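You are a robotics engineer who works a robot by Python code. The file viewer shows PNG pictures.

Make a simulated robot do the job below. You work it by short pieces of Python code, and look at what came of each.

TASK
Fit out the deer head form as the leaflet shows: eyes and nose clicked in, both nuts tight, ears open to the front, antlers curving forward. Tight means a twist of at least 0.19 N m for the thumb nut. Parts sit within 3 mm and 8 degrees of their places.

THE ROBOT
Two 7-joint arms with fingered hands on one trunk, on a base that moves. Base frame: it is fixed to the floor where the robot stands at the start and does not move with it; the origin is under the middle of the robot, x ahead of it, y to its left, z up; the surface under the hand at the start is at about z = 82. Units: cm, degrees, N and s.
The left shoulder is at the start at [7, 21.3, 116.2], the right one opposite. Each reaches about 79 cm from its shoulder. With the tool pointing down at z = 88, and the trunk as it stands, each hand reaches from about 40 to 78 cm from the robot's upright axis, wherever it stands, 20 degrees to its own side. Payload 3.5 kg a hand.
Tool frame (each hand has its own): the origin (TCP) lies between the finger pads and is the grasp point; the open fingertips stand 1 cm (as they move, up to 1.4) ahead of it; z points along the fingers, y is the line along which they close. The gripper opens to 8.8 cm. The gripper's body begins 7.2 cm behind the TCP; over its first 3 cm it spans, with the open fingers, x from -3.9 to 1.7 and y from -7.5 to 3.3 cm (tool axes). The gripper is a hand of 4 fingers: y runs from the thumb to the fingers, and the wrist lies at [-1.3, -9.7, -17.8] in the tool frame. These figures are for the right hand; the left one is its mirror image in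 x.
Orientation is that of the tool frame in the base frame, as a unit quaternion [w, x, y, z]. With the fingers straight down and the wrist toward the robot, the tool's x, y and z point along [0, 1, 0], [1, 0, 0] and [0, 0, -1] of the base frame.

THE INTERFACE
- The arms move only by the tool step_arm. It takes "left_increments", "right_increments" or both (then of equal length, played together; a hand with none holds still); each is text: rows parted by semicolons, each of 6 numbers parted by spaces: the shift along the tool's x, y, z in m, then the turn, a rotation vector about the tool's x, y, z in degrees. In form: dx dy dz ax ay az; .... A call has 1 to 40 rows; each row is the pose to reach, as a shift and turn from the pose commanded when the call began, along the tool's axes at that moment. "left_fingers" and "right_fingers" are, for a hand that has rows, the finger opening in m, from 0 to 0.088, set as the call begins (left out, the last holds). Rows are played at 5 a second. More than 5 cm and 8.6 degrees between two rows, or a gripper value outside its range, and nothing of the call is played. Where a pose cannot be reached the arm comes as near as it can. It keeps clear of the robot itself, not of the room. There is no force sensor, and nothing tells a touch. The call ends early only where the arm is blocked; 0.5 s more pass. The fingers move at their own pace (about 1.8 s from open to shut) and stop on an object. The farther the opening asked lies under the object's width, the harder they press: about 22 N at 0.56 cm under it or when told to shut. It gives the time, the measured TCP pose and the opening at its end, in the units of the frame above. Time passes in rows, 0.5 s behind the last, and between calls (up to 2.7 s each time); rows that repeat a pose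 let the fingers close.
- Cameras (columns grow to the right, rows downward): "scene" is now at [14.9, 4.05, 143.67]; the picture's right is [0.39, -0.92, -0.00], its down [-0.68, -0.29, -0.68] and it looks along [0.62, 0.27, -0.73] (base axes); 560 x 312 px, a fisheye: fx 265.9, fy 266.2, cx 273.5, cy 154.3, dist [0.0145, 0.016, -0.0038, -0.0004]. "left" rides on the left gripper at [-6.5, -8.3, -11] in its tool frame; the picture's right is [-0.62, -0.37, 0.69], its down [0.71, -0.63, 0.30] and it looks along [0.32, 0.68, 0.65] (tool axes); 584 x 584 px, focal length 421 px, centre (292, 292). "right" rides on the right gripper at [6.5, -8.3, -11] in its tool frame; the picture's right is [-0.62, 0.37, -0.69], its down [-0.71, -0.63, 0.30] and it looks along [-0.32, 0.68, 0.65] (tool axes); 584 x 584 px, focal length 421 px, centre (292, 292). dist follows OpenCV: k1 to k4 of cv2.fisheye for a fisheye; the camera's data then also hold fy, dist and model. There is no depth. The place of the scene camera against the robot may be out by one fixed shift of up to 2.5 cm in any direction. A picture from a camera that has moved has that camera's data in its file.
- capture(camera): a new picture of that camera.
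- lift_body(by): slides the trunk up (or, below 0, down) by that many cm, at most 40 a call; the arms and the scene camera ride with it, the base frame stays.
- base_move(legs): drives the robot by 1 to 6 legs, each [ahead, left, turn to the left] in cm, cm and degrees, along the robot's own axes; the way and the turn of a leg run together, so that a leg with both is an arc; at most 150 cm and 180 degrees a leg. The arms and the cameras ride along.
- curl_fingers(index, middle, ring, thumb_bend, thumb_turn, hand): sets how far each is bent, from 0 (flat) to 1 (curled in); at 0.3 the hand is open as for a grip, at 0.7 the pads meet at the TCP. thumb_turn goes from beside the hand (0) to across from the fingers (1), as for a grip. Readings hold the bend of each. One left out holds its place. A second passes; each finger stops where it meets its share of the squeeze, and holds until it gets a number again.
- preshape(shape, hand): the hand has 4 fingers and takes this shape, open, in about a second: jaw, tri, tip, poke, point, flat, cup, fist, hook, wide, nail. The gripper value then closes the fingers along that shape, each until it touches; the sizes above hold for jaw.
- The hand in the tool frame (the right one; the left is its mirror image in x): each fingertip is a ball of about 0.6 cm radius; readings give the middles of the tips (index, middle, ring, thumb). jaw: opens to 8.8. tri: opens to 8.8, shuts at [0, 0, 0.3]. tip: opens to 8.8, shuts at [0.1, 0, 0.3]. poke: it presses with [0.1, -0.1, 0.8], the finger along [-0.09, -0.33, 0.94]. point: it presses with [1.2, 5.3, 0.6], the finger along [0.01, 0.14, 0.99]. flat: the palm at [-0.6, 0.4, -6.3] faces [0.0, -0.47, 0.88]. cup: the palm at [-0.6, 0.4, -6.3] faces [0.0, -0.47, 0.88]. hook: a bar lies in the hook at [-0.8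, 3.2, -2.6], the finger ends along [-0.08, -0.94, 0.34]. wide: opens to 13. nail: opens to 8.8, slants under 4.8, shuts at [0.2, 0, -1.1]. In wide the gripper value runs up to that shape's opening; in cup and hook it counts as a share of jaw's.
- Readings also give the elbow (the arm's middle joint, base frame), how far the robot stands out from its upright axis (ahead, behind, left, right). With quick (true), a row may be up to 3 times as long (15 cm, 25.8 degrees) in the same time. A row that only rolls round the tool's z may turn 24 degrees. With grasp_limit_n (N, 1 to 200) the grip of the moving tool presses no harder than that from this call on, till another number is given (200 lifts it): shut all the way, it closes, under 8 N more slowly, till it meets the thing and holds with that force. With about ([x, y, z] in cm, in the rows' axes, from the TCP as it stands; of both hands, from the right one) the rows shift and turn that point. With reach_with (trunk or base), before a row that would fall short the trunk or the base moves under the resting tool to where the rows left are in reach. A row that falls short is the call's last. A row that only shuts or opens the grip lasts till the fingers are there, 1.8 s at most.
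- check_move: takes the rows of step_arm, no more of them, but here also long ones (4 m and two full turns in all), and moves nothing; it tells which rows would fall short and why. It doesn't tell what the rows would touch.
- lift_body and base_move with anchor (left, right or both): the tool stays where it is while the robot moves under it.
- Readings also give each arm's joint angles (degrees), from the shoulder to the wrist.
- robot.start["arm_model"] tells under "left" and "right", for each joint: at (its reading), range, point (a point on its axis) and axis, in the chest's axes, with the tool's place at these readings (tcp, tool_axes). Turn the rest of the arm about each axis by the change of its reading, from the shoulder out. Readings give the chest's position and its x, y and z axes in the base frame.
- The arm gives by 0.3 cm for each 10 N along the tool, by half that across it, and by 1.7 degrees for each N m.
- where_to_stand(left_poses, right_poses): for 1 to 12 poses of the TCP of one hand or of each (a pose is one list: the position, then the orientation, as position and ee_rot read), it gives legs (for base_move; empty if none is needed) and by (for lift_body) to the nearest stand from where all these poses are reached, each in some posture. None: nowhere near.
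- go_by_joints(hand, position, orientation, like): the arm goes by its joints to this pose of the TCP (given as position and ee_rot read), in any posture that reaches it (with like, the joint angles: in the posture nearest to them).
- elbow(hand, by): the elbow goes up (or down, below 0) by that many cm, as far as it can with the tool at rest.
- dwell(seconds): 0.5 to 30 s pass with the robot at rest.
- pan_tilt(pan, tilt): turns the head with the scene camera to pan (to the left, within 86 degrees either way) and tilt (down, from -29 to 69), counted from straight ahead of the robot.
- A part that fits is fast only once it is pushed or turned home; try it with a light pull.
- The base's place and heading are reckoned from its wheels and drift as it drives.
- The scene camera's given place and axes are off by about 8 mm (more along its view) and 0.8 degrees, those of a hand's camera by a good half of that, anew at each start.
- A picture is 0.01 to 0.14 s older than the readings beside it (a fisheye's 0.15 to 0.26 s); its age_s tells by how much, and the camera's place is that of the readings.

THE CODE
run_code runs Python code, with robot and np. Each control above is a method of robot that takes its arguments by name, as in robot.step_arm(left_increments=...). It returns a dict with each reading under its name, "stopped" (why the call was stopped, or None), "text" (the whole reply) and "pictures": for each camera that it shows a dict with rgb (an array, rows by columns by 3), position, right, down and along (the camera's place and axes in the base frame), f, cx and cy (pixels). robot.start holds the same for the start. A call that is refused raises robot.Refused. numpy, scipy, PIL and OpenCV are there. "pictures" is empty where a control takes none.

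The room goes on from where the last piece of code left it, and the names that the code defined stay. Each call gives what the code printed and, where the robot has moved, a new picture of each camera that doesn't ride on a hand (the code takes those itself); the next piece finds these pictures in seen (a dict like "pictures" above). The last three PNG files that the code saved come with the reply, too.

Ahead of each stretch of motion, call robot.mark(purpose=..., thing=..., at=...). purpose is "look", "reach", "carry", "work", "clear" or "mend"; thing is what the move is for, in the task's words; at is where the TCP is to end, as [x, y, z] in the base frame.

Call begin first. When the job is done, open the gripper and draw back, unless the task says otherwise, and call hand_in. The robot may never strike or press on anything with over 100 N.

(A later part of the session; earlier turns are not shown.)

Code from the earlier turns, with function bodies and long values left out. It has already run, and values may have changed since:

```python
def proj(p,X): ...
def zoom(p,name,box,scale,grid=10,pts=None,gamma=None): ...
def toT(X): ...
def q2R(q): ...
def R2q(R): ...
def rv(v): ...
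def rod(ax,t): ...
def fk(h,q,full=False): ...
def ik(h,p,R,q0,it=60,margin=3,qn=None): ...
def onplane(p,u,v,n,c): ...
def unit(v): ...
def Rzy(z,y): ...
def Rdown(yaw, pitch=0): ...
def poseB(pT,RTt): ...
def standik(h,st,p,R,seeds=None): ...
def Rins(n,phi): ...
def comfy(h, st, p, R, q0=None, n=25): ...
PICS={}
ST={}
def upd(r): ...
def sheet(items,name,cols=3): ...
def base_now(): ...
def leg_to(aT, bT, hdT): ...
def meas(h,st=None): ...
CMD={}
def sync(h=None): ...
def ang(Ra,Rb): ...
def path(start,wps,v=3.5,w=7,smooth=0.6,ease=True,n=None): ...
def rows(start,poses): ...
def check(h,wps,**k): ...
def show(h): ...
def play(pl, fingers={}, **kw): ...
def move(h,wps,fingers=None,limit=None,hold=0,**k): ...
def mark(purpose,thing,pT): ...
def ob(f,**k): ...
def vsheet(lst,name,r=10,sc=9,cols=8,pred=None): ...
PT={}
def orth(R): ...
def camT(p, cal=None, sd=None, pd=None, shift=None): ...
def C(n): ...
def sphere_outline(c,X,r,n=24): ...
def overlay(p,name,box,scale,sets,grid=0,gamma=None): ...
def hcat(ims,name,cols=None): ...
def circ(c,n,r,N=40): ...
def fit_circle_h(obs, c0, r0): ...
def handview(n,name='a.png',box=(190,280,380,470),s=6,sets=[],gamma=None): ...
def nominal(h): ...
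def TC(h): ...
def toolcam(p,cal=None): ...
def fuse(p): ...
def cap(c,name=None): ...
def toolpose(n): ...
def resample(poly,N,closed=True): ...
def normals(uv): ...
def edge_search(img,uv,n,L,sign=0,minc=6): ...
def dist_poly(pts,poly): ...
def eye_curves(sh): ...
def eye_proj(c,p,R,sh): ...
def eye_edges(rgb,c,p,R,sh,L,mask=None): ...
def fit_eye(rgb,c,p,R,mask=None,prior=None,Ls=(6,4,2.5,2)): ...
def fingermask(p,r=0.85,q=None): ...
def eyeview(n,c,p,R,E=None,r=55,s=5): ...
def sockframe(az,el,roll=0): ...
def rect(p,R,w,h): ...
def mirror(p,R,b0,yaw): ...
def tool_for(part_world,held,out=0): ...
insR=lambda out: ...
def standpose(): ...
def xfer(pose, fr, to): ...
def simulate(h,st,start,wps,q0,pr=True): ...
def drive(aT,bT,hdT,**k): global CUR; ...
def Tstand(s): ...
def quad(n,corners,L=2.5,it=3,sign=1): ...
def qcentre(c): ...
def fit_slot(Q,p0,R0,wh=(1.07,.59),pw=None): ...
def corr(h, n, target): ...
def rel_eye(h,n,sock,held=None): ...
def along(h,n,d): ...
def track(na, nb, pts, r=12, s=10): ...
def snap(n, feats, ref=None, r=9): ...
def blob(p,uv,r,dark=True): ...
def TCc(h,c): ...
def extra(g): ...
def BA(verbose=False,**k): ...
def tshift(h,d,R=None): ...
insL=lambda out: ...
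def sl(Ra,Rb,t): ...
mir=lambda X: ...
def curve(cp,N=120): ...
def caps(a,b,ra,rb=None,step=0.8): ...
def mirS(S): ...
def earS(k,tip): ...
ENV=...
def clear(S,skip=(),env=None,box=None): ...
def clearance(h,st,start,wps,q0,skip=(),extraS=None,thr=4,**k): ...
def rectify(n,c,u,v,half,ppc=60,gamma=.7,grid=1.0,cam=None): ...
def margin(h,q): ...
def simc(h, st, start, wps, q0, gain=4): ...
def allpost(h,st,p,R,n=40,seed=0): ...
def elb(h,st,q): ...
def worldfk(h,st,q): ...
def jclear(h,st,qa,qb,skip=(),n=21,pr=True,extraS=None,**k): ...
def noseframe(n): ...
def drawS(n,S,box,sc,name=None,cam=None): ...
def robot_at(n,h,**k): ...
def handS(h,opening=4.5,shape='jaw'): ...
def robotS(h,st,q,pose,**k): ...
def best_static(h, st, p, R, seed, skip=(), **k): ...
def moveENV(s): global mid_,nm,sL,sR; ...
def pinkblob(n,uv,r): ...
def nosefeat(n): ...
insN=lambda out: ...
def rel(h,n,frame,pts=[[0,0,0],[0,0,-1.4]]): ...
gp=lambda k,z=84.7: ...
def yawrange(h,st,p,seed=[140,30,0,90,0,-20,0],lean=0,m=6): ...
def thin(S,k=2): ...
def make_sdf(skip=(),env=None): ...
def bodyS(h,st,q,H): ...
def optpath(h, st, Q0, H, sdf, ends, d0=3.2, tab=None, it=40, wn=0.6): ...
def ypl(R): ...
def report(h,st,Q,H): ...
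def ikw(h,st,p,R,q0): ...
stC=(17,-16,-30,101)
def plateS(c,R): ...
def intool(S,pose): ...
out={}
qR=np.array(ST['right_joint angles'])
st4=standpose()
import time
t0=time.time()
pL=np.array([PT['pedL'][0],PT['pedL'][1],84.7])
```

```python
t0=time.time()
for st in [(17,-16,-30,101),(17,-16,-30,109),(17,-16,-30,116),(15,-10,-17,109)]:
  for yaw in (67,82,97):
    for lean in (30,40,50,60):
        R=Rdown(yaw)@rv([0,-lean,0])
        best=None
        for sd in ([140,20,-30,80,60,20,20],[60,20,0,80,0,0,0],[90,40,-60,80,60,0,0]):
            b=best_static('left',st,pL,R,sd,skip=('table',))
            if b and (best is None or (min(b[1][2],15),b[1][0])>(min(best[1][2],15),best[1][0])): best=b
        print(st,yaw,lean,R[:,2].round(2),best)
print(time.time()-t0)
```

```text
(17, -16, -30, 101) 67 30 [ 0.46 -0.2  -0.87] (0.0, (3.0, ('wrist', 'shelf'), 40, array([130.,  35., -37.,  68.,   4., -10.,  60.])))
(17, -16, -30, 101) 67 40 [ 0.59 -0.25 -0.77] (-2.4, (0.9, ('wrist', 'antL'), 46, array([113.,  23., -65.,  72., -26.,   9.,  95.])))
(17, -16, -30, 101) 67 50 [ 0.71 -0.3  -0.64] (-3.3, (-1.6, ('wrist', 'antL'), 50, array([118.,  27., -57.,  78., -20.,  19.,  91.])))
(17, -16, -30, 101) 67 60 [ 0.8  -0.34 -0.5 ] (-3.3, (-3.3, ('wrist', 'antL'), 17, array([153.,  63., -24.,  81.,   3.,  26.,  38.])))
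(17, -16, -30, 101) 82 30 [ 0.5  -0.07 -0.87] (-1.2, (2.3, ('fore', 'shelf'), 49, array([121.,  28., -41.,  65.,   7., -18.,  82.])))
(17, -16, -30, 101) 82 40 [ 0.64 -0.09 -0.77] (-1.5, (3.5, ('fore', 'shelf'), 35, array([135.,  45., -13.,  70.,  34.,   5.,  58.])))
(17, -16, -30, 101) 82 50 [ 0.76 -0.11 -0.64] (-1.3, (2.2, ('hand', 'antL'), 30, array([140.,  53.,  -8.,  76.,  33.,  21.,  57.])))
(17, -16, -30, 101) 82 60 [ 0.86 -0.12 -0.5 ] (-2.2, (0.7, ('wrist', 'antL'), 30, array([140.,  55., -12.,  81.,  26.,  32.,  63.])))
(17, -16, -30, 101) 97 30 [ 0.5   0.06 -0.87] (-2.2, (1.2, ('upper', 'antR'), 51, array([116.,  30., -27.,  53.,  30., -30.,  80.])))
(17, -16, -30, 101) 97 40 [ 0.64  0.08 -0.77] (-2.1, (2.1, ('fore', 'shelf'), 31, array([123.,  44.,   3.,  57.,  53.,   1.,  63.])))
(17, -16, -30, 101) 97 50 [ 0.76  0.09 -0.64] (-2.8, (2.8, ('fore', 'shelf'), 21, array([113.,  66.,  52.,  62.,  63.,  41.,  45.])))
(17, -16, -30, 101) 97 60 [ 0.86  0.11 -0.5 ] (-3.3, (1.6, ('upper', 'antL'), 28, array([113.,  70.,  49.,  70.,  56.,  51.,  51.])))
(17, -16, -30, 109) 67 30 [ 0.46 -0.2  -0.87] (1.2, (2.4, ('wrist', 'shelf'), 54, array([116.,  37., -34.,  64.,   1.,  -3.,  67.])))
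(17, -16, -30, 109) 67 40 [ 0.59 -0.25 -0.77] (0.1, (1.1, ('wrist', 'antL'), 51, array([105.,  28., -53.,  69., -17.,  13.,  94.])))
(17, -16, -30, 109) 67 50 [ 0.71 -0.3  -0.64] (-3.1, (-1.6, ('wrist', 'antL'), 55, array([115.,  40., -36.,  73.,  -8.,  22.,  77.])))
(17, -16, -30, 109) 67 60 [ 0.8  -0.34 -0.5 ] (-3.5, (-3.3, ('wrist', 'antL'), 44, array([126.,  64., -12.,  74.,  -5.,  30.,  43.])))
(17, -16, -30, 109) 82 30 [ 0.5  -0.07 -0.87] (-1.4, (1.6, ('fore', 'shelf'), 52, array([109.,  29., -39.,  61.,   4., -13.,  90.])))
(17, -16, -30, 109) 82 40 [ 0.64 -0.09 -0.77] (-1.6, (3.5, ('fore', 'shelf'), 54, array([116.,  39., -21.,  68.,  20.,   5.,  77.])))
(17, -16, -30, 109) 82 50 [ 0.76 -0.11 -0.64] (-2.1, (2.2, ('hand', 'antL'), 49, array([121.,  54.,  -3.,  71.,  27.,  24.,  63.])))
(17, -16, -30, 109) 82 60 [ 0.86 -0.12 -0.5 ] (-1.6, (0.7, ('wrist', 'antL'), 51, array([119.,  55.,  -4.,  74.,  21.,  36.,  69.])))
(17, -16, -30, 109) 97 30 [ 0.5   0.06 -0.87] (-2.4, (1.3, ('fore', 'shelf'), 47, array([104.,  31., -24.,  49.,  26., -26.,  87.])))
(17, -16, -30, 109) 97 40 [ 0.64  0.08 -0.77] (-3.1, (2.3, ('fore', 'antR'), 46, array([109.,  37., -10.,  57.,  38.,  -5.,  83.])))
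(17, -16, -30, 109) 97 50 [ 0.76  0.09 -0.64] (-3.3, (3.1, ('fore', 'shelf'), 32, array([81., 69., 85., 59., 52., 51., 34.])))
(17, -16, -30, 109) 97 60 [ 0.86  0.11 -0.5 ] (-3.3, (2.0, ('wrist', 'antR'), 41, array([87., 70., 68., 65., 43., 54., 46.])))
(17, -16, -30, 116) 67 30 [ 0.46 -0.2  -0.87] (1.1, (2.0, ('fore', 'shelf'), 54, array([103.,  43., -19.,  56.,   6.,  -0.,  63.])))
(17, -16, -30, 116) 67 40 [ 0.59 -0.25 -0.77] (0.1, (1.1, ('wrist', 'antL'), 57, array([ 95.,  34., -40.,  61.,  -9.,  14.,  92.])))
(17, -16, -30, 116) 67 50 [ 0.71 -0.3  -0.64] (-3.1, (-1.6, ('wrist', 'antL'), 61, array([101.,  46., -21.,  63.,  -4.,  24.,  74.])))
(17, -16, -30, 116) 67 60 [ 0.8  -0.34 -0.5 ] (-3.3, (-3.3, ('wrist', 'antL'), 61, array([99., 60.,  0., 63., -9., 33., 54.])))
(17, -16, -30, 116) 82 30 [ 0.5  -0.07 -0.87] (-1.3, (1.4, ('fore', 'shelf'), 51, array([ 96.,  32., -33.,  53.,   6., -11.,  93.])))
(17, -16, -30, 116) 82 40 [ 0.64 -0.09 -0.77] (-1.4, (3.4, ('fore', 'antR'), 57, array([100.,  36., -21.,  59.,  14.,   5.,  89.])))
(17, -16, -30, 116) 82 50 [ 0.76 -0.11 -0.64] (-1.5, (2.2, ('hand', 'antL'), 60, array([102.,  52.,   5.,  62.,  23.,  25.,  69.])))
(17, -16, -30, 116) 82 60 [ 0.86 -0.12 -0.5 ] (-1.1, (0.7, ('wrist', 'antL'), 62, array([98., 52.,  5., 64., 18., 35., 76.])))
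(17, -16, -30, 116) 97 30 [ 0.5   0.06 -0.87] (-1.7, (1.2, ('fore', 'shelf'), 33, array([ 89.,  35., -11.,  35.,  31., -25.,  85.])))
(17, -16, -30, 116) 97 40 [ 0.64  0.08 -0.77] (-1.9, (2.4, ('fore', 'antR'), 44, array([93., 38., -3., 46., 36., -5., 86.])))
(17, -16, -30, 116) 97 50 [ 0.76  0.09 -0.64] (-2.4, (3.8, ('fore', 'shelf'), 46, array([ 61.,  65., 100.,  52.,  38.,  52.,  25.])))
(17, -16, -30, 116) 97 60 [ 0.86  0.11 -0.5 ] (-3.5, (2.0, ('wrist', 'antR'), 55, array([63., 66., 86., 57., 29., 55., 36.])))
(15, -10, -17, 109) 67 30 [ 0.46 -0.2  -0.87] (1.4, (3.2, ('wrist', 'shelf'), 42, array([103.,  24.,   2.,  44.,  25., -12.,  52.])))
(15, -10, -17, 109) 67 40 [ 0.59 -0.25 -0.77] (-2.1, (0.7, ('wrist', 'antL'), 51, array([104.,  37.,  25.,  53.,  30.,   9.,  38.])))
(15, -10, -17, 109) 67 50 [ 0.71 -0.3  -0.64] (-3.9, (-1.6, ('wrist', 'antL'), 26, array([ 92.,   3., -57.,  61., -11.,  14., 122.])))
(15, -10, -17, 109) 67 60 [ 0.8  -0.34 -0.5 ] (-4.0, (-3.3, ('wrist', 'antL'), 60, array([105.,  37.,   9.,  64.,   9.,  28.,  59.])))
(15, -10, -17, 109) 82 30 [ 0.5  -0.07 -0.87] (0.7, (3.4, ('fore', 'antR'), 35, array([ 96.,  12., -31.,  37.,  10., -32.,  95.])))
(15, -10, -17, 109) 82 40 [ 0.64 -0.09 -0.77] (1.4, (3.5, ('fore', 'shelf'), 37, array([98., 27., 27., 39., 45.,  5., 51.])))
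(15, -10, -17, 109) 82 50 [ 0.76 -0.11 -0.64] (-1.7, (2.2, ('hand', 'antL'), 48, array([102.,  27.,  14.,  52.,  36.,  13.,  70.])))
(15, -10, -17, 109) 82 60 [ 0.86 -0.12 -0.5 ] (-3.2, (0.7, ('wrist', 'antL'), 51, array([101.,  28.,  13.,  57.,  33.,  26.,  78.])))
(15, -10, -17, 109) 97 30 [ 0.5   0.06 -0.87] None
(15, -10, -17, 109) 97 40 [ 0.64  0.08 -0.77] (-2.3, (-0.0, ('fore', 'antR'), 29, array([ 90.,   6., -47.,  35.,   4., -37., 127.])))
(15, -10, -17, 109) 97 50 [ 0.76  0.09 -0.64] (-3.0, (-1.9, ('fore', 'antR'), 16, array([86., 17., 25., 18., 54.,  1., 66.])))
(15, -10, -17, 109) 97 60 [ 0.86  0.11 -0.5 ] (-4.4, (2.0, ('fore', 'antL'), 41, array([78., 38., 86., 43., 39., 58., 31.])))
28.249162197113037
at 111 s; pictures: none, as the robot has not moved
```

```python
t0=time.time()
def RL(yaw,lean,pitch=0): return Rdown(yaw,pitch)@rv([0,-lean,0])
pc_=(PT['pedL']+PT['pedR'])/2;pc_[2]=83.25;Rp_=rv([0,0,6.8])
sdf=make_sdf(skip=('table','form','fbase','eyeblk'))
out2={}
def plan_exit(st,yaw,lean,seed,n=16,end=((64,10,108),75,45)):
    G=(pL.copy(),RL(yaw,lean));H=np.vstack([thin(handS('left',3.2)),intool(plateS(pc_,Rp_),G)])
    wps=[(G[0]+[0,0,1.2],G[1]),(np.array([87,18,91.]),RL(yaw,lean+8)),(np.array([81,15.5,98.]),RL(yaw,lean+15)),(np.array([75,15,103.]),RL(yaw,lean+12)),(np.array(end[0],float),RL(end[1],end[2]))]
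    ps=[wps[0]]+path(wps[0],wps[1:],n=n-1,ease=False);q=np.array(seed,float);Q0=[]
    for p,R in ps: q=ikw('left',st,p,R,q);Q0.append(q)
    Q=optpath('left',st,Q0,H,sdf,{0:(*wps[0],5,2),n-1:(*wps[-1],.4,.05)},d0=3.8,tab=[83.2]+[83.7]*(n-1),it=30)
    return G,Q,H
for key in [(109,82,40),(116,82,40),(109,90,45)]:
    st=(17,-16,-30,key[0]);out2[key]=plan_exit(st,key[1],key[2],[116,39,-21,68,20,5,77] if key[0]==109 else [100,36,-21,59,14,5,89]);print(key);report('left',st,out2[key][1],out2[key][2])
print(time.time()-t0)
```

```text
(109, 82, 40)
[95.4 21.6 85.9] [82.  0. 40.] wall 2.5 low 83.3 [112.  29. -38.  70.   7.   1.  93.]
[94.  20.6 87.2] [78.  3. 39.] shelf 3.7 low 84.1 [116.  25. -40.  78.   6.   7.  90.]
[92.6 19.6 88.5] [75.  6. 38.] antR 3.6 low 85.0 [119.  22. -43.  85.   6.  12.  87.]
[91.2 18.6 89.8] [72.  9. 37.] antR 3.3 low 85.8 [121.  18. -44.  92.   5.  16.  85.]
[89.8 17.7 91.1] [69. 12. 36.] antR 3.2 low 86.7 [123.  15. -46.  98.   5.  21.  83.]
[88.3 16.8 92.3] [67. 15. 36.] shelf 3.0 low 87.6 [125.  12. -47. 103.   6.  25.  81.]
[86.8 16.2 93.6] [66. 17. 36.] shelf 2.6 low 88.7 [127.   9. -48. 108.   6.  28.  81.]
[85.3 15.7 95.1] [66. 17. 36.] shelf 2.6 low 90.2 [130.   7. -49. 113.   6.  28.  80.]
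[83.9 15.5 96.6] [68. 15. 35.] shelf 2.9 low 91.9 [134.   4. -50. 116.   5.  25.  80.]
[82.6 15.5 98.2] [70. 13. 35.] shelf 3.2 low 93.8 [138.   2. -51. 118.   4.  20.  80.]
[81.3 15.5 99.8] [74.  9. 33.] antL 3.1 low 95.7 [142.   0. -52. 118.   3.  12.  79.]
[ 79.8  15.5 101.3] [77.  6. 31.] antR 3.0 low 97.4 [146.  -2. -53. 118.   3.   4.  79.]
[ 78.1  15.4 102.6] [80.  3. 29.] antR 2.9 low 98.7 [150.  -4. -54. 119.   2.  -4.  79.]
[ 76.1  14.9 103.7] [82.  1. 27.] antR 3.2 low 99.8 [153.  -6. -55. 120.   2. -11.  78.]
[ 73.7  14.3 104.7] [84. -1. 24.] antR 3.6 low 100.6 [156.  -9. -55. 122.   2. -17.  78.]
[ 71.3  13.5 105.7] [86. -3. 22.] antR 4.2 low 101.5 [159. -13. -56. 124.   1. -23.  77.]
(116, 82, 40)
[95.4 21.6 85.9] [82.  0. 40.] wall 2.5 low 83.3 [101.  34. -27.  62.  12.   4.  92.]
[93.9 20.5 87.4] [78.  4. 39.] shelf 3.5 low 84.3 [106.  30. -30.  72.  13.  11.  90.]
[92.3 19.5 88.9] [75.  8. 38.] antR 3.5 low 85.2 [110.  27. -33.  81.  13.  17.  88.]
[90.7 18.5 90.4] [72. 11. 37.] antR 3.2 low 86.2 [113.  23. -35.  88.  14.  23.  87.]
[89.1 17.6 91.8] [69. 14. 36.] antR 3.1 low 87.2 [115.  20. -36.  95.  16.  28.  86.]
[87.5 16.8 93.2] [67. 17. 36.] shelf 2.7 low 88.3 [118.  17. -37. 102.  18.  32.  87.]
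[85.8 16.2 94.8] [67. 18. 36.] shelf 2.5 low 89.7 [121.  15. -37. 107.  19.  34.  87.]
[84.2 15.8 96.4] [68. 18. 35.] shelf 2.8 low 91.4 [125.  12. -38. 112.  20.  33.  88.]
[82.7 15.6 98.1] [71. 16. 35.] shelf 3.2 low 93.2 [129.  10. -38. 116.  21.  29.  89.]
[81.3 15.5 99.8] [75. 14. 33.] shelf 3.1 low 95.1 [134.   8. -39. 118.  21.  23.  88.]
[ 79.9  15.5 101.5] [78. 11. 32.] antL 3.1 low 96.9 [138.   6. -40. 120.  21.  16.  88.]
[ 78.3  15.3 102.9] [82.  9. 29.] antR 2.8 low 98.5 [143.   3. -40. 121.  21.   8.  87.]
[ 76.6  14.9 104.1] [85.  7. 27.] antR 3.0 low 99.6 [146.   1. -40. 122.  21.   1.  87.]
[ 74.6  14.2 105. ] [88.  6. 24.] antR 3.4 low 100.5 [149.  -1. -40. 124.  21.  -6.  87.]
[ 72.5  13.5 105.8] [90.  5. 22.] antR 3.7 low 101.1 [152.  -4. -39. 126.  22. -11.  88.]
[ 70.3  12.6 106.6] [92.  4. 20.] antR 4.3 low 101.8 [155.  -7. -38. 128.  22. -16.  88.]
(109, 90, 45)
[95.4 21.6 86. ] [90. -0. 45.] antR 2.4 low 83.3 [116.  37. -19.  68.  28.   6.  86.]
[94.1 20.9 87.5] [85.  3. 43.] antR 3.0 low 84.4 [122.  35. -23.  76.  26.   9.  82.]
[92.7 20.  88.9] [80.  6. 41.] antR 3.2 low 85.3 [127.  33. -26.  83.  24.  14.  78.]
[91.3 19.2 90.3] [76. 10. 39.] antR 3.2 low 86.2 [130.  30. -29.  90.  23.  18.  75.]
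[89.8 18.2 91.6] [72. 13. 38.] antR 2.9 low 87.0 [133.  27. -31.  97.  23.  23.  73.]
[88.2 17.3 92.9] [70. 17. 37.] shelf 2.8 low 87.9 [136.  24. -33. 103.  24.  27.  73.]
[86.6 16.5 94.4] [68. 19. 37.] shelf 2.6 low 89.0 [138.  20. -33. 109.  26.  31.  73.]
[84.9 15.9 96. ] [68. 20. 36.] shelf 2.7 low 90.5 [141.  17. -34. 113.  28.  31.  74.]
[83.4 15.6 97.7] [70. 21. 35.] antR 3.0 low 92.1 [144.  14. -33. 117.  31.  28.  76.]
[81.8 15.4 99.4] [74. 21. 34.] antL 2.9 low 93.7 [147.  10. -33. 119.  35.  22.  79.]
[ 80.3  15.4 101. ] [78. 21. 32.] antL 2.8 low 95.2 [148.   7. -32. 120.  38.  15.  81.]
[ 78.6  15.5 102.4] [82. 22. 30.] antR 3.1 low 96.5 [150.   4. -31. 121.  42.   8.  83.]
[ 76.8  15.5 103.6] [86. 23. 29.] antR 2.9 low 97.6 [151.   1. -30. 122.  44.   1.  84.]
[ 74.8  15.2 104.7] [90. 23. 28.] antR 2.9 low 98.6 [152.  -2. -29. 123.  47.  -5.  86.]
[ 72.6  14.5 105.6] [94. 23. 27.] antR 3.1 low 99.5 [154.  -5. -27. 125.  48. -12.  87.]
[ 70.3  13.6 106.5] [98. 22. 27.] antR 3.8 low 100.4 [156.  -8. -25. 127.  50. -18.  89.]
24.421512603759766
at 111 s; pictures: none, as the robot has not moved
```

```python
stC=(17,-16,-30,116)
Rpl=RL(82-6.8,40);pPl=np.array([74.2,-26.97,105.5])
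for z in (110,116,122):
    st=(17,-16,-30,z);print(z,best_static('left',st,pPl,Rpl,[110,10,-20,90,10,40,60],skip=('form',)), yawrange('left',st,[70.2,-30.5,105.5]),yawrange('left',st,[78.2,-30.5,105.5]))
ims=[]
for f in ('nut1','nut2'):
  res=[]
  for n in PICS:
    c=C(n);d=PT[f]-c['position']
    if d@c['along']<5: continue
    uv=proj(c,PT[f]);H_,W_=PICS[n]['rgb'].shape[:2]
    if 15<uv[0]<W_-15 and 15<uv[1]<H_-15: res.append((round(float(c['f']/np.linalg.norm(d)),2),n))
  res=sorted(res)[::-1];print(f,PT[f],res[:14])
  for s_,n in res[:10]:
    c=C(n);d=unit(PT[f]-c['position']);u=unit(np.cross(d,[0,0,1]));v=np.cross(u,d);ims.append(rectify(n,PT[f],u,v,2.5,56,grid=1))
hcat(ims,'a.png',5)
```

```text
110 (12.8, (12.8, ('hand', 'shelf'), 6, array([147., -17.,  25.,  93.,  68., -31., 102.]))) [-172, 36] [-132, 36]
116 (12.8, (12.8, ('hand', 'shelf'), 8, array([138., -15.,  29.,  95.,  70., -23., 108.]))) [-188, 44] [-140, 44]
122 (12.8, (12.8, ('hand', 'shelf'), 10, array([128., -13.,  30.,  94.,  74., -15., 113.]))) [-260, 52] [-140, 44]
nut1 [91.56 -2.46 83.66] [(8.23, 'L7'), (7.3, 'R23'), (7.27, 'R22'), (7.21, 'R25'), (7.2, 'R21'), (7.16, 'R24'), (7.15, 'L16'), (7.14, 'R2'), (6.96, 'R20'), (6.7, 'R5'), (6.54, 'R19'), (5.9, 'R4'), (5.83, 'R26'), (5.53, 'L0')]
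nut2 [ 92.54 -17.84  83.81] [(10.2, 'L11'), (10.19, 'L12'), (10.13, 'L10'), (10.05, 'L13'), (9.77, 'L9'), (9.27, 'L8'), (8.58, 'R23'), (8.54, 'R22'), (8.46, 'R25'), (8.45, 'L14'), (8.44, 'R21'), (8.4, 'R24'), (8.32, 'L7'), (8.14, 'R20')]
at 111 s; pictures: a.png
```

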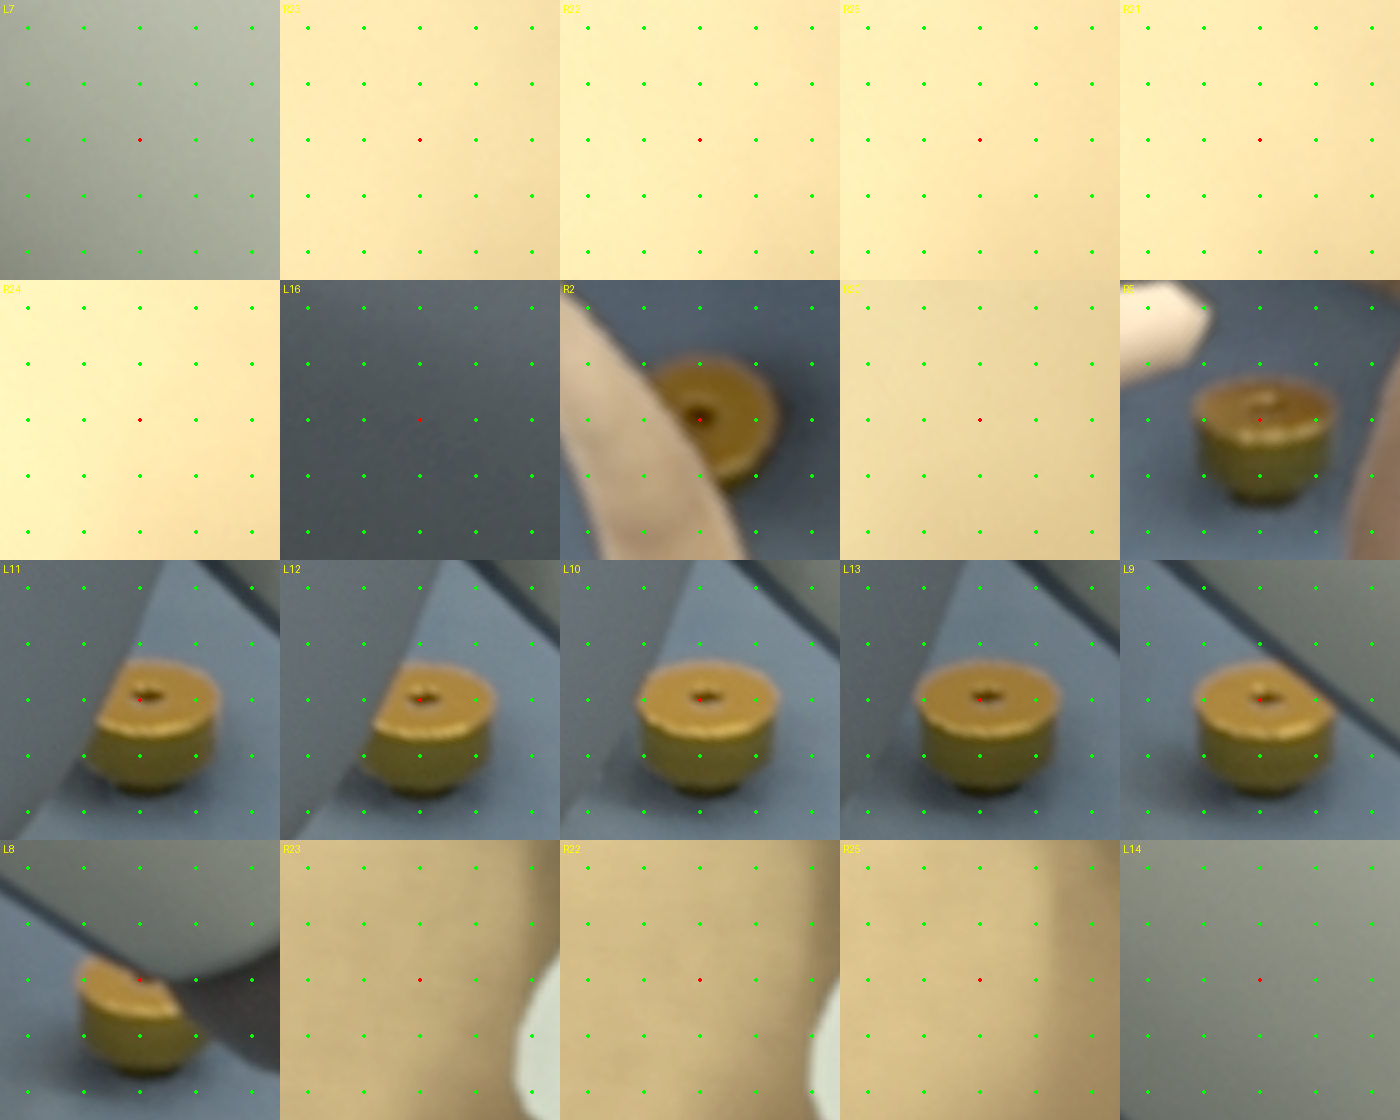

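```python
t0=time.time()
T_={'plG':(pL,RL(80,38),[100,36,-21,59,14,5,89]),'plOut':(np.array([73,13.5,105.6]),RL(86,25,4),[150,-1,-40,124,21,-6,87]),'plP':(pPl,RL(73,38),[138,-15,29,95,70,-23,108]),
'nut2':(np.array([92.5,-17.8,82.5]),RL(-30,0),[110,20,0,50,0,-30,0]),'earG':(np.array([60.6,9,87.]),RL(0,0),[130,30,-20,110,0,10,0]),'earP':(np.array([78.1,-37.8,101.5]),RL(0,0),[140,10,0,80,0,-20,0]),
'antG':(np.array([76.3,6.6,90]),RL(60,70),[90,30,-20,100,0,50,70]),'antP':(np.array([74.2,-34,110]),RL(60,70),[100,0,0,100,50,20,90])}
for st in [(17,-16,-30,116),(17,-22,-30,116),(15,-20,-40,116),(14,-20,-50,116),(14,-25,-45,116),(12,-18,-45,116),(17,-26,-20,116)]:
    o={}
    for k,(p,R,sd) in T_.items():
        b=comfy('left',st,p,R,q0=sd,n=15);o[k]=None if b is None else (round(b[0]),round(b[1][3]))
    print(st,o,best_static('left',st,pL,RL(80,38),T_['plG'][2],skip=('table',)),yawrange('left',st,[70.2,-30.5,105.5]),yawrange('left',st,[78.2,-30.5,105.5]))
print(time.time()-t0)
```

```text
(17, -16, -30, 116) {'plG': (56, 58), 'plOut': (16, 128), 'plP': (10, 95), 'nut2': (51, 56), 'earG': None, 'earP': (18, 68), 'antG': (19, 125), 'antP': (4, 101)} (-1.3, (3.3, ('fore', 'shelf'), 54, array([ 97.,  31., -33.,  60.,   5.,   2.,  97.]))) [-188, 44] [-140, 44]
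(17, -22, -30, 116) {'plG': (47, 49), 'plOut': (19, 125), 'plP': (16, 109), 'nut2': (58, 60), 'earG': (8, 136), 'earP': (28, 84), 'antG': (24, 120), 'antP': (7, 116)} (-1.2, (3.5, ('fore', 'shelf'), 47, array([ 95.,  44., -24.,  49.,   6.,  -0.,  84.]))) [-260, 68] [-156, 60]
(15, -20, -40, 116) {'plG': (46, 48), 'plOut': (19, 125), 'plP': (21, 113), 'nut2': (60, 62), 'earG': (9, 135), 'earP': (34, 88), 'antG': (24, 120), 'antP': (11, 120)} (-1.6, (3.4, ('fore', 'shelf'), 46, array([ 99.,  59., -16.,  48.,  10.,   1.,  72.]))) [-262, 90] [-158, 114]
(14, -20, -50, 116) {'plG': (42, 44), 'plOut': (21, 123), 'plP': (20, 121), 'nut2': (54, 66), 'earG': (12, 130), 'earP': (27, 98), 'antG': (21, 117), 'antP': (16, 128)} (-1.8, (3.5, ('fore', 'antR'), 41, array([100.,  74., -17.,  43.,   8.,  -0.,  68.]))) [-248, 120] [-168, 120]
(14, -25, -45, 116) {'plG': (18, 20), 'plOut': (26, 118), 'plP': (18, 124), 'nut2': (58, 62), 'earG': (14, 122), 'earP': (25, 101), 'antG': (23, 111), 'antP': (11, 133)} (-2.6, (0.6, ('fore', 'antR'), 18, array([ 63.,  71.,   7.,  20.,   1., -13.,  76.]))) [-243, 125] [-171, 125]
(12, -18, -45, 116) {'plG': (35, 37), 'plOut': (23, 121), 'plP': (23, 108), 'nut2': (51, 53), 'earG': (12, 132), 'earP': (36, 83), 'antG': (27, 117), 'antP': (15, 116)} (-0.5, (3.5, ('fore', 'shelf'), 30, array([82., 72., 29., 32., 23.,  1., 43.]))) [-259, 125] [-147, 101]
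(17, -26, -20, 116) {'plG': (19, 21), 'plOut': (23, 118), 'plP': (15, 106), 'nut2': (44, 46), 'earG': (14, 130), 'earP': (24, 79), 'antG': (30, 114), 'antP': (7, 114)} (-2.2, (0.6, ('fore', 'antR'), 19, array([ 79.,  38., -16.,  21.,   4., -15.,  85.]))) [-202, 62] [-138, 54]
8.108073234558105
at 111 s; pictures: none, as the robot has not moved
```

```python
t0=time.time()
stC=(14,-19,-40,116)
print(best_static('left',stC,pL,RL(80,38),T_['plG'][2],skip=('table',)))
EX=plan_exit(stC,80,38,[95,55,-15,45,10,1,72],end=((66,8,108),76,36));report('left',stC,EX[1],EX[2])
# way in, open hand
G=EX[0];Ho=thin(handS('left',5.6));n=14
wps=[(np.array([68,12,113.]),RL(78,36)),(np.array([76,14,101.]),RL(76,40)),(np.array([84,17.5,94.]),RL(76,40)),(G[0]+[-1.8,0,3],G[1])]
ps=[wps[0]]+path(wps[0],wps[1:],n=n-1,ease=False);q=EX[1][0].copy();Q0=[]
for p,R in ps[::-1]: q=ikw('left',stC,p,R,q);Q0.insert(0,q)
Qin=optpath('left',stC,Q0,Ho,sdf,{0:(*wps[0],.6,.1),n-1:(*wps[-1],5,2)},d0=4.6,it=30);report('left',stC,Qin,Ho)
print(time.time()-t0)
```

```text
(-0.8, (3.5, ('fore', 'antR'), 43, array([ 96.,  58., -14.,  45.,  11.,  -1.,  73.])))
[95.4 21.6 85.9] [80.  0. 38.] wall 2.5 low 83.3 [ 96.  51. -33.  49.   1.  -2.  90.]
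[93.9 20.5 87.3] [77.  4. 38.] antR 3.4 low 84.2 [104.  47. -39.  61.   2.   7.  87.]
[92.3 19.4 88.7] [73.  7. 37.] antR 3.4 low 85.1 [109.  43. -43.  71.   2.  14.  85.]
[90.8 18.4 90.1] [70. 10. 36.] antR 3.3 low 86.0 [112.  39. -47.  80.   2.  21.  83.]
[89.2 17.4 91.5] [68. 13. 35.] antL 3.1 low 87.0 [114.  35. -50.  88.   2.  26.  81.]
[87.6 16.6 92.9] [66. 16. 35.] shelf 2.7 low 88.2 [117.  32. -52.  95.   2.  31.  80.]
[85.9 16.  94.5] [65. 17. 35.] shelf 2.5 low 89.6 [119.  29. -54. 101.   1.  35.  79.]
[84.3 15.7 96.2] [66. 16. 35.] shelf 2.9 low 91.5 [123.  27. -58. 106.  -1.  35.  78.]
[82.8 15.6 98. ] [68. 13. 36.] shelf 3.2 low 93.6 [127.  24. -61. 110.  -4.  33.  77.]
[81.4 15.5 99.8] [70. 10. 35.] shelf 3.1 low 95.7 [132.  21. -64. 113.  -7.  28.  76.]
[ 79.9  15.3 101.6] [73.  7. 34.] antR 2.9 low 97.8 [136.  18. -67. 115.  -9.  22.  76.]
[ 78.3  14.8 103.1] [75.  4. 32.] antR 2.8 low 99.6 [140.  15. -70. 117. -10.  16.  75.]
[ 76.5  14.  104.4] [77.  2. 30.] antR 3.5 low 100.9 [142.  11. -72. 120. -11.  10.  74.]
[ 74.6  13.  105.5] [78. -0. 28.] antR 4.4 low 101.9 [145.   7. -73. 123. -12.   5.  74.]
[ 72.7  11.9 106.4] [79. -2. 26.] antR 5.0 low 102.7 [147.   3. -74. 125. -12.  -0.  73.]
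[ 70.6  10.7 107.3] [81. -4. 24.] antR 5.5 low 103.5 [149.  -1. -75. 128. -13.  -5.  73.]
[ 70.   12.4 111.4] [76. -1. 27.] antL 10.3 low 110.5 [151.  -3. -84. 128. -20.  -4.  64.]
[ 71.8  12.6 109. ] [73.  1. 26.] shelf 8.8 low 108.0 [148.   1. -81. 127. -20.   2.  64.]
[ 73.6  12.7 106.6] [70.  3. 26.] shelf 6.8 low 105.4 [144.   5. -78. 125. -19.   7.  63.]
[ 75.3  12.8 104.2] [67.  5. 25.] shelf 5.5 low 102.9 [140.   9. -75. 123. -18.  13.  63.]
[ 77.1  12.9 101.8] [64.  8. 25.] shelf 4.2 low 100.4 [136.  13. -72. 121. -17.  19.  63.]
[78.8 13.1 99.6] [61. 10. 24.] shelf 3.8 low 98.0 [132.  16. -68. 118. -15.  24.  63.]
[80.7 13.3 97.5] [58. 12. 24.] shelf 3.6 low 95.8 [127.  19. -65. 113. -13.  28.  64.]
[82.6 13.7 95.5] [56. 14. 24.] antL 3.9 low 93.7 [123.  22. -62. 109. -11.  30.  65.]
[84.6 14.4 93.7] [56. 15. 24.] shelf 3.3 low 91.9 [119.  25. -59. 103.  -8.  30.  67.]
[86.6 15.3 92.2] [58. 14. 25.] shelf 3.2 low 90.4 [116.  29. -56.  96.  -6.  27.  70.]
[88.5 16.6 91. ] [62. 12. 28.] antR 3.7 low 89.3 [114.  33. -53.  88.  -4.  21.  74.]
[90.3 18.  89.8] [68.  9. 31.] antL 3.8 low 88.4 [112.  38. -49.  80.  -2.  16.  79.]
[92.  19.7 88.7] [74.  5. 35.] shelf 3.6 low 87.5 [110.  44. -45.  71.  -0.  10.  84.]
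[93.6 21.5 87.6] [80.  0. 38.] shelf 2.9 low 86.7 [106.  49. -39.  60.   1.   3.  88.]
11.63958477973938
at 111 s; pictures: none, as the robot has not moved
```

```python
print(ST['left_opening'],[elb('left',stC,q).round() for q in Qin[[0,6,13]]])
st4=standpose();qn=np.array(ST['left_joint angles'])
back=(CMD['left'][0]+[-7,0,0.5],CMD['left'][1]);qb=ikw('left',st4,*back,qn);print(qb.round())
st4u=(*st4[:3],116)
jclear('left',st4u,qb,Qin[0])
for t in np.linspace(0,1,6):
    st=tuple(np.array(st4u)*(1-t)+np.array(stC)*t)
    for h,q in (('left',Qin[0]),('right',qR)):
        RS=robotS(h,st,q,worldfk(h,st,q));cl=clear(np.vstack(list(RS.values())));k=min(cl,key=cl.get);print(round(t,1),h,worldfk(h,st,q)[0].round(),k,round(cl[k],1),end=' | ')
    print()
```

```text
3.36 [array([ 45., -15., 142.]), array([ 58., -12., 131.]), array([ 62.,  -0., 119.])]
[120.  -8.  34. 106.  12.  80. -80.]
[ 45. -31. 103.] [ 0.99 -0.06 -0.16] [ 26.  -5. 129.]
[ 52. -17.  97.] [ 0.85  0.09 -0.52] [ 25.  -3. 131.]
[55.  1. 97.] [ 0.57  0.29 -0.77] [ 24.  -1. 134.]
[ 51.  19. 101.] [ 0.3   0.29 -0.91] [ 22.   1. 137.]
[ 42.  32. 107.] [ 0.25  0.12 -0.96] [ 20.   3. 140.]
[ 29.  40. 111.] [ 0.46  0.05 -0.89] [ 17.   5. 142.]
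{('hand', 'antR'): (2.5, 9), ('hand', 'earR'): (4.6, 8)}
0.0 left [ 29.  40. 111.] table 30.7 | 0.0 right [ 28. -51. 103.] table 24.0 | 
0.2 left [ 38.  35. 111.] antL 24.1 | 0.2 right [ 30. -56. 103.] table 23.0 | 
0.4 left [ 47.  30. 111.] antL 15.4 | 0.4 right [ 31. -60. 103.] table 22.2 | 
0.6 left [ 55.  24. 111.] antL 9.2 | 0.6 right [ 32. -64. 103.] table 21.6 | 
0.8 left [ 62.  18. 111.] antL 7.6 | 0.8 right [ 33. -68. 103.] table 21.1 | 
1.0 left [ 70.  12. 111.] antL 10.6 | 1.0 right [ 34. -72. 103.] table 20.7 |
at 111 s; pictures: none, as the robot has not moved
```

```python
pre=(np.array([69,12,112.5]),RL(76,28));qpre=ikw('left',stC,*pre,Qin[0]);print(qpre.round())
preS=xfer(pre,stC,st4);print(preS[0])
Rn=CMD['left'][1]
wpsA=[(CMD['left'][0]+[-5.5,0,0.3],Rn),(np.array([44,-22,101.]),sl(Rn,preS[1],.15)),(np.array([43,0,105.]),sl(Rn,preS[1],.5)),(np.array([38,24,106.]),sl(Rn,preS[1],.82)),preS]
print(ang(Rn,preS[1]))
o=simc('left',st4,CMD['left'],wpsA,qn)
for q,e in o[::3]+[o[-1]]: print(q.round(),round(e,2),elb('left',st4,q).round())
_=clearance('left',st4,CMD['left'],wpsA,qn,thr=8,skip=('form',))
_=check('left',wpsA,v=4.2,w=7.5)
```

```text
[152.  -6. -86. 131. -20.  -4.  63.]
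[ 28.65  39.67 105.74]
166.22804741825476
[120. -12.  22.  96.   2.  72. -77.] 0.0 [ 25.  -7. 121.]
[117.   3.  41. 112.  10.  91. -84.] 0.0 [ 29.  -0. 121.]
[112.  16.  48. 122.   5. 110. -86.] 0.0 [ 31.   6. 119.]
[114.  31.  51. 132.  -0. 114. -83.] 2.54 [ 30.  13. 118.]
[112.  51.  59. 140.  -0. 114. -79.] 4.55 [ 28.  23. 116.]
[101.  69.  74. 143.  -4. 114. -79.] 5.98 [ 23.  30. 111.]
[107.  84.  69. 143. -24. 114. -87.] 6.45 [ 17.  34. 110.]
[ 169.  118.   32.  143.  -12.  114. -100.] 5.58 [11. 34. 96.]
[ 169.  136.   54.  143.  -12.  114. -115.] 5.59 [ 7. 30. 90.]
[ 169.  140.   66.  140.  -15.  114. -123.] 6.21 [ 6. 29. 88.]
[ 169.  140.   66.  140.  -15.  114. -123.] 6.21 [ 6. 29. 88.]
clearance {('hand', 'table'): (6.0, 0)} of 28 ik err 7.05
26 rows: left hand would fall short: row 8, 9, 10, 11, 12, 13, 14, 15, 16, 17, 18, 19, 20, 21, 22, 23, 24, 25, 26 (row 8: joint 6 at its end (1 is at the shoulder); short by 1.3 cm and 3.0 degrees; another posture of the arm reaches the last pose; with reach_with the robot looks for a place from which the rows are in reach)
left fingertips at the last pose, as now bent (base frame): [[11.7, 49.7, 105.7], [10.6, 49.1, 104.9], [8.6, 44.8, 109.3], [13.5, 45.2, 105.4]]
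at 111 s; pictures: scene
```

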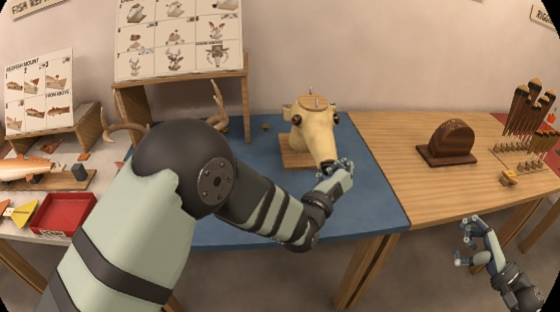

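```python
for pe,tilt in (((44,-27,104.),20),((44,-28,103.),30)):
    Re=rv([0,tilt,0])@Rn
    wpsB=[(CMD['left'][0]+[-5,0,0.3],Rn),(np.array(pe),Re)]
    qb=simc('left',st4,CMD['left'],wpsB,qn)[-1][0];print(qb.round())
    jclear('left',st4u,qb,qpre)
    _=check('left',wpsB)
```

```text
[128.  17.  59. 117.  34.  53. -75.]
[ 44. -27. 111.] [ 0.87 -0.06 -0.49] [ 27.   7. 133.]
[ 46. -16.  97.] [ 0.58  0.13 -0.81] [ 26.   6. 134.]
[47.  1. 92.] [ 0.22  0.26 -0.94] [ 24.   6. 136.]
[44. 18. 95.] [ 0.01  0.19 -0.98] [ 22.   5. 138.]
[ 38.  31. 103.] [ 0.12  0.05 -0.99] [ 19.   5. 140.]
[ 29.  40. 112.] [ 0.46  0.07 -0.88] [ 16.   4. 142.]
{}
6 rows: every row is in reach
left fingertips at the last pose, as now bent (base frame): [[51.9, -11.1, 104.1], [52.4, -10.2, 105.2], [46.8, -8.9, 108.0], [49.8, -6.9, 102.9]]
[126.  18.  63. 112.  38.  42. -71.]
[ 44. -28. 110.] [ 0.77 -0.06 -0.63] [ 27.   7. 132.]
[ 46. -17.  96.] [ 0.47  0.14 -0.87] [ 26.   6. 134.]
[46.  0. 91.] [ 0.13  0.26 -0.96] [ 25.   6. 135.]
[44. 17. 94.] [-0.04  0.18 -0.98] [ 23.   5. 138.]
[ 38.  31. 102.] [ 0.09  0.04 -1.  ] [ 20.   5. 140.]
[ 29.  40. 112.] [ 0.46  0.07 -0.88] [ 16.   4. 142.]
{}
8 rows: every row is in reach
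left fingertips at the last pose, as now bent (base frame): [[52.3, -12.0, 103.0], [53.0, -11.1, 104.0], [47.9, -9.5, 107.6], [50.0, -7.8, 102.0]]
at 111 s; pictures: scene
```

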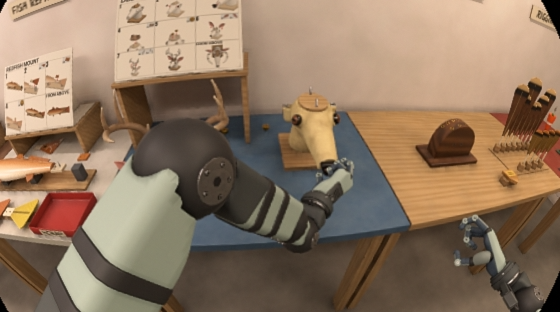

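```python
b5=(CMD['left'][0]+[-5,0,0.3],Rn);qb=ikw('left',st4,*b5,qn)
ts=[.17,.34,.5,.66,.83];pp=[(46,-21,99.5),(47,-9,102),(47,3,103.5),(44.5,16,104.5),(38,29,105.3)]
wpsA=[b5]+[(np.array(p,float),worldfk('left',st4,qb+(qpre-qb)*t)[1]) for p,t in zip(pp,ts)]+[preS]
o=simc('left',st4,CMD['left'],wpsA,qn)
for q,e in o[::3]+[o[-1]]: print(q.round(),round(e,2),elb('left',st4,q).round())
_=clearance('left',st4,CMD['left'],wpsA,qn,thr=9,skip=('form',))
_=check('left',wpsA,v=4.2,w=7.5)
print(qpre.round(),elb('left',st4,qpre).round())
```

```text
[120. -12.  22.  96.   2.  72. -77.] 0.0 [ 25.  -7. 121.]
[122.  13.  45. 116.  19.  71. -84.] 0.01 [ 29.   5. 123.]
[110.  33.  80. 124.  76.  61. -53.] 0.0 [ 30.  14. 118.]
[132.  37.  63. 128.  79.  42. -28.] 0.0 [ 26.  17. 125.]
[147.  39.  46. 129.  78.  30. -14.] 0.0 [ 22.  20. 129.]
[160.  41.  32. 130.  78.  23.   0.] 0.01 [ 18.  22. 130.]
[169.  45.  22. 130.  83.  19.  12.] 0.32 [ 15.  25. 130.]
[169.  34.   9. 130.  83.  13.  37.] 3.91 [ 14.  21. 133.]
[167.  -8. -51. 134.   6.   3.  43.] 0.01 [ 10.   4. 138.]
[164.  -7. -67. 133.  -2.  -0.  53.] 0.0 [ 11.   4. 137.]
[159.  -5. -79. 131. -11.  -4.  61.] 0.0 [ 13.   5. 137.]
[159.  -5. -79. 131. -11.  -4.  61.] 0.0 [ 13.   5. 137.]
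clearance {('hand', 'table'): (6.0, 0)} of 31 ik err 5.92
29 rows: left hand would fall short: row 18, 19, 20, 21, 22, 23, 24, 25, 26, 27, 28, 29 (row 18: joint 1, 5 at its end (1 is at the shoulder); short by 1.0 cm and 2.0 degrees; another posture of the arm reaches the last pose; with reach_with the robot looks for a place from which the rows are in reach)
left fingertips at the last pose, as now bent (base frame): [[11.7, 49.7, 105.7], [10.6, 49.1, 104.9], [8.6, 44.8, 109.3], [13.5, 45.2, 105.4]]
[152.  -6. -86. 131. -20.  -4.  63.] [ 16.   4. 135.]
at 111 s; pictures: scene
```

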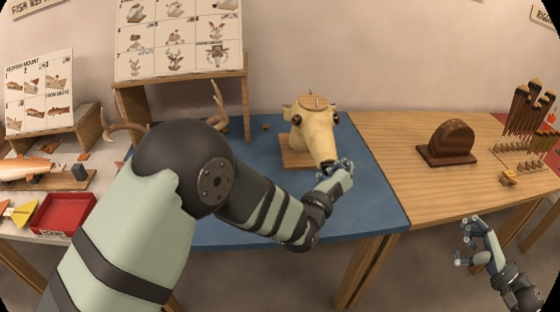

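```python
sdfA=make_sdf(skip=('form','fbase'))
n=14;Q0=[qb+(qpre-qb)*t for t in np.linspace(0,1,n)]
QA=optpath('left',st4,Q0,Ho,sdfA,{0:(*b5,5,2),n-1:(*preS,3,1)},d0=7,tab=[90]+[91]*(n-1),it=40,wn=.3);report('left',st4,QA,Ho)
wpsA=[b5]+[worldfk('left',st4,q) for q in QA[1:-1]]+[preS]
o=simc('left',st4,CMD['left'],wpsA,qn)
for q,e in o[::3]+[o[-1]]: print(q.round(),round(e,2),elb('left',st4,q).round())
_=clearance('left',st4,CMD['left'],wpsA,qn,thr=9)
_=check('left',wpsA,v=4.2,w=7.5)
```

```text
[ 47.1 -30.7  97. ] [-89.  23. -79.] form 5.8 low 88.1 [122.  -9.  31. 103.  10.  75. -77.]
[ 47.9 -24.4  97.7] [-80.  31. -64.] form 5.3 low 90.9 [130.  -1.  25. 114.   1.  72. -67.]
[ 48.7 -18.1  98.3] [-68.  38. -49.] form 8.9 low 93.4 [138.  -2.  10. 121. -15.  69. -56.]
[ 49.3 -11.7  98.7] [-54.  42. -32.] form 14.6 low 95.5 [140.  -9. -13. 125. -43.  66. -50.]
[49.6 -5.5 99.1] [-37.  43. -15.] antR 9.9 low 95.8 [138.  -4. -28. 127. -65.  59. -53.]
[49.5  0.6 99.5] [-20.  41.   1.] antR 6.7 low 96.4 [141.   2. -35. 129. -66.  51. -44.]
[ 49.    6.6 100.1] [-4. 35. 13.] antR 7.8 low 97.2 [145.   5. -43. 130. -62.  44. -30.]
[ 47.9  12.3 100.7] [10. 28. 20.] antL 10.9 low 98.1 [149.   4. -51. 131. -56.  37. -13.]
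[ 46.1  17.7 101.4] [24. 21. 24.] antL 10.4 low 99.2 [151.   1. -59. 131. -50.  30.   4.]
[ 43.8  22.8 102.1] [37. 14. 26.] antL 12.2 low 100.3 [152.  -2. -65. 131. -44.  22.  18.]
[ 40.7  27.6 103. ] [52.  9. 26.] antL 17.0 low 101.5 [152.  -4. -71. 131. -38.  15.  31.]
[ 37.2  31.9 103.8] [66.  5. 26.] eyeblk 20.9 low 102.6 [151.  -6. -77. 131. -32.   8.  42.]
[ 33.1  35.9 104.8] [82.  2. 26.] eyeblk 23.7 low 103.7 [151.  -7. -82. 131. -27.   1.  53.]
[ 28.8  39.6 105.7] [98. -0. 28.] eyeblk 27.2 low 104.1 [151.  -6. -87. 130. -22.  -4.  63.]
[120. -12.  22.  96.   2.  72. -77.] 0.0 [ 25.  -7. 121.]
[127.  -1.  26. 112.  -1.  74. -74.] 0.01 [ 26.  -1. 125.]
[137.   2.   7. 122. -24.  68. -63.] 0.01 [ 24.   2. 129.]
[141.   9. -13. 127. -51.  58. -63.] 0.01 [ 23.   7. 130.]
[150.  17. -26. 130. -50.  46. -46.] 0.01 [ 21.  13. 132.]
[156.  13. -41. 131. -45.  37. -21.] 0.01 [ 18.  12. 134.]
[156.   4. -55. 132. -43.  29.   4.] 0.0 [ 17.   8. 135.]
[153.  -3. -68. 132. -39.  19.  25.] 0.01 [ 17.   5. 135.]
[150.  -6. -77. 131. -35.   9.  41.] 0.0 [ 17.   3. 135.]
[148.  -7. -86. 131. -30.   1.  55.] 0.0 [ 17.   3. 134.]
[146.  -6. -91. 131. -27.  -3.  64.] 0.01 [ 18.   3. 134.]
[146.  -6. -91. 131. -27.  -3.  64.] 0.01 [ 18.   3. 134.]
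clearance {('hand', 'form'): (2.4, 0), ('hand', 'table'): (6.0, 0), ('hand', 'antR'): (6.9, 12)} of 31 ik err 0.01
29 rows: every row is in reach
left fingertips at the last pose, as now bent (base frame): [[11.7, 49.7, 105.7], [10.6, 49.1, 104.9], [8.6, 44.8, 109.3], [13.5, 45.2, 105.4]]
at 111 s; pictures: scene
```

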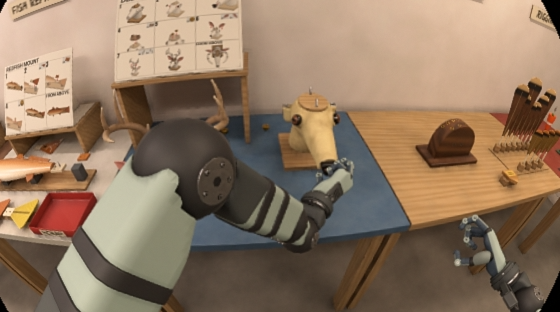

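```python
p0=meas('left')[0];b6=(p0+[-6,0,0.3],Rn)
mark('clear','nose',b6[0])
ps=[(p0,Rn),(p0,Rn)]+path((p0,Rn),[b6],v=2.2)
play({'left':ps},{'left':5.6},grasp_limit_n=22)
l_=cap('left','L26');r_=cap('right','R34')
hcat([zoom(l_,None,(200,250,500,550),2.4,grid=0,gamma=.8),zoom(r_,None,(0,200,240,440),3,grid=0)],'a.png')
```

```text
left at [ 46.36 -30.65  96.38] err [-0.05  0.13 -0.12] rot err [-0.11  0.03  0.07] open 5.62 q [121.1, -9.1, 31.3, 104.0, 10.1, 78.0, -78.1]
at 112 s; pictures: scene, a.png
```

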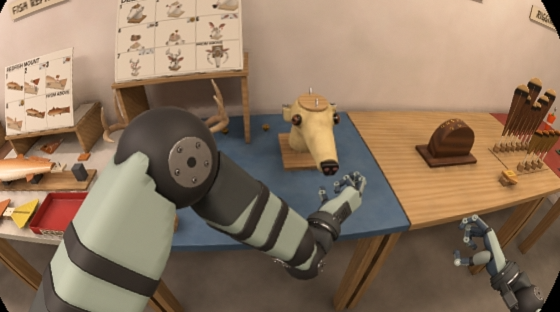

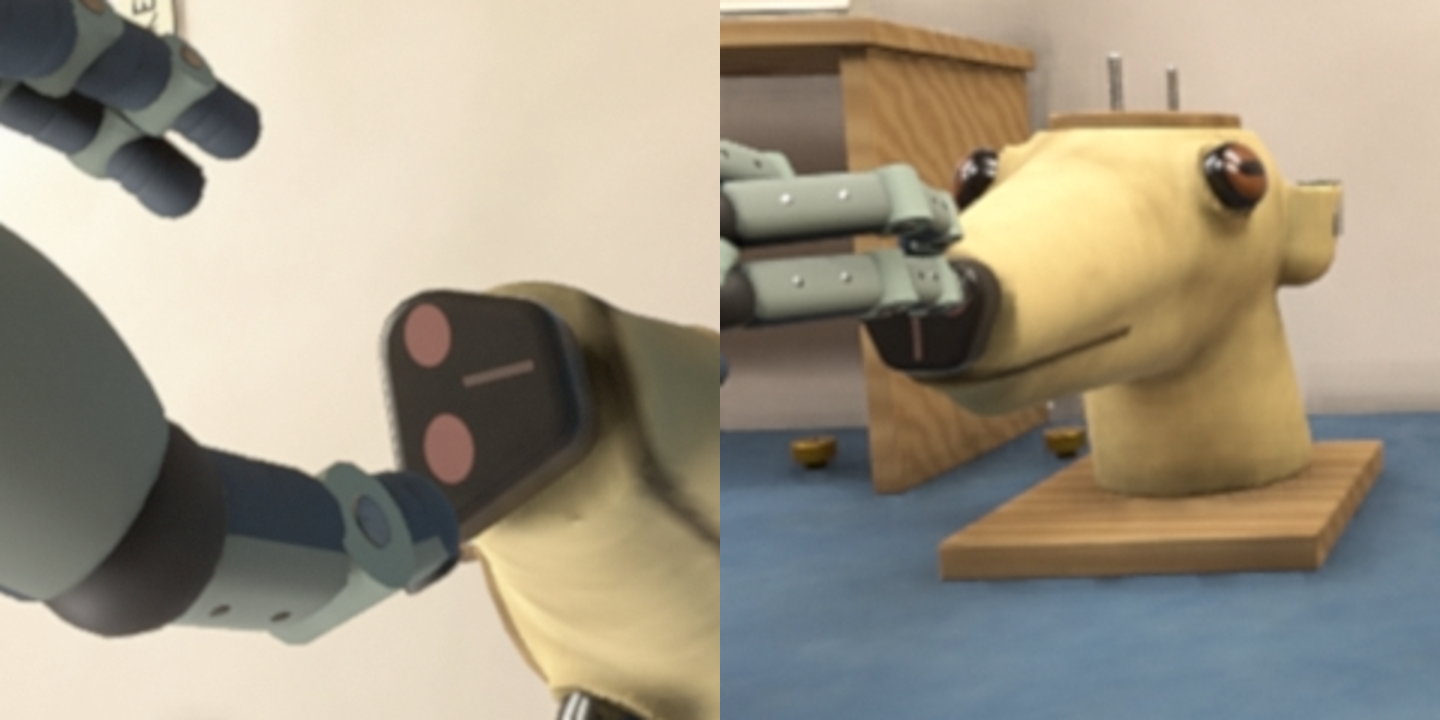

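```python
wpsA=[(np.array([46.7,-24.2,97.7]),worldfk('left',st4,QA[1])[1]),(np.array([48,-18,98.3]),worldfk('left',st4,QA[2])[1])]+[worldfk('left',st4,q) for q in QA[3:-1]]+[preS]
r=check('left',wpsA,v=4.2,w=7.5)
assert 'every row' in r['text']
mark('reach','skull plate',preS[0])
move('left',wpsA,v=4.2,w=7.5)
cap('scene','S15');cap('left','L27');cap('right','R35')
print(ST['left_elbow'],toT(ST['left_elbow']),standpose())
zoom(PICS['L27'],'a.png',(0,0,584,584),1.5,grid=0)
```

```text
28 rows: every row is in reach
left fingertips at the last pose, as now bent (base frame): [[11.1, 50.6, 105.7], [10.0, 50.1, 105.0], [8.9, 44.9, 108.8], [14.0, 44.4, 105.3]]
left at [ 28.55  39.84 105.54] err [-0.1   0.17 -0.2 ] rot err [ 0.07  0.17 -0.03] open 5.62 q [154.9, -5.6, -83.2, 131.2, -16.7, -3.3, 62.2]
[12.24, 9.75, 135.94] [ 14.96   4.59 135.94] (np.float64(-10.397490535997783), np.float64(-9.833549234830555), np.float64(-17.46296178656602), np.float64(109.35))
at 119 s; pictures: scene, a.png
```

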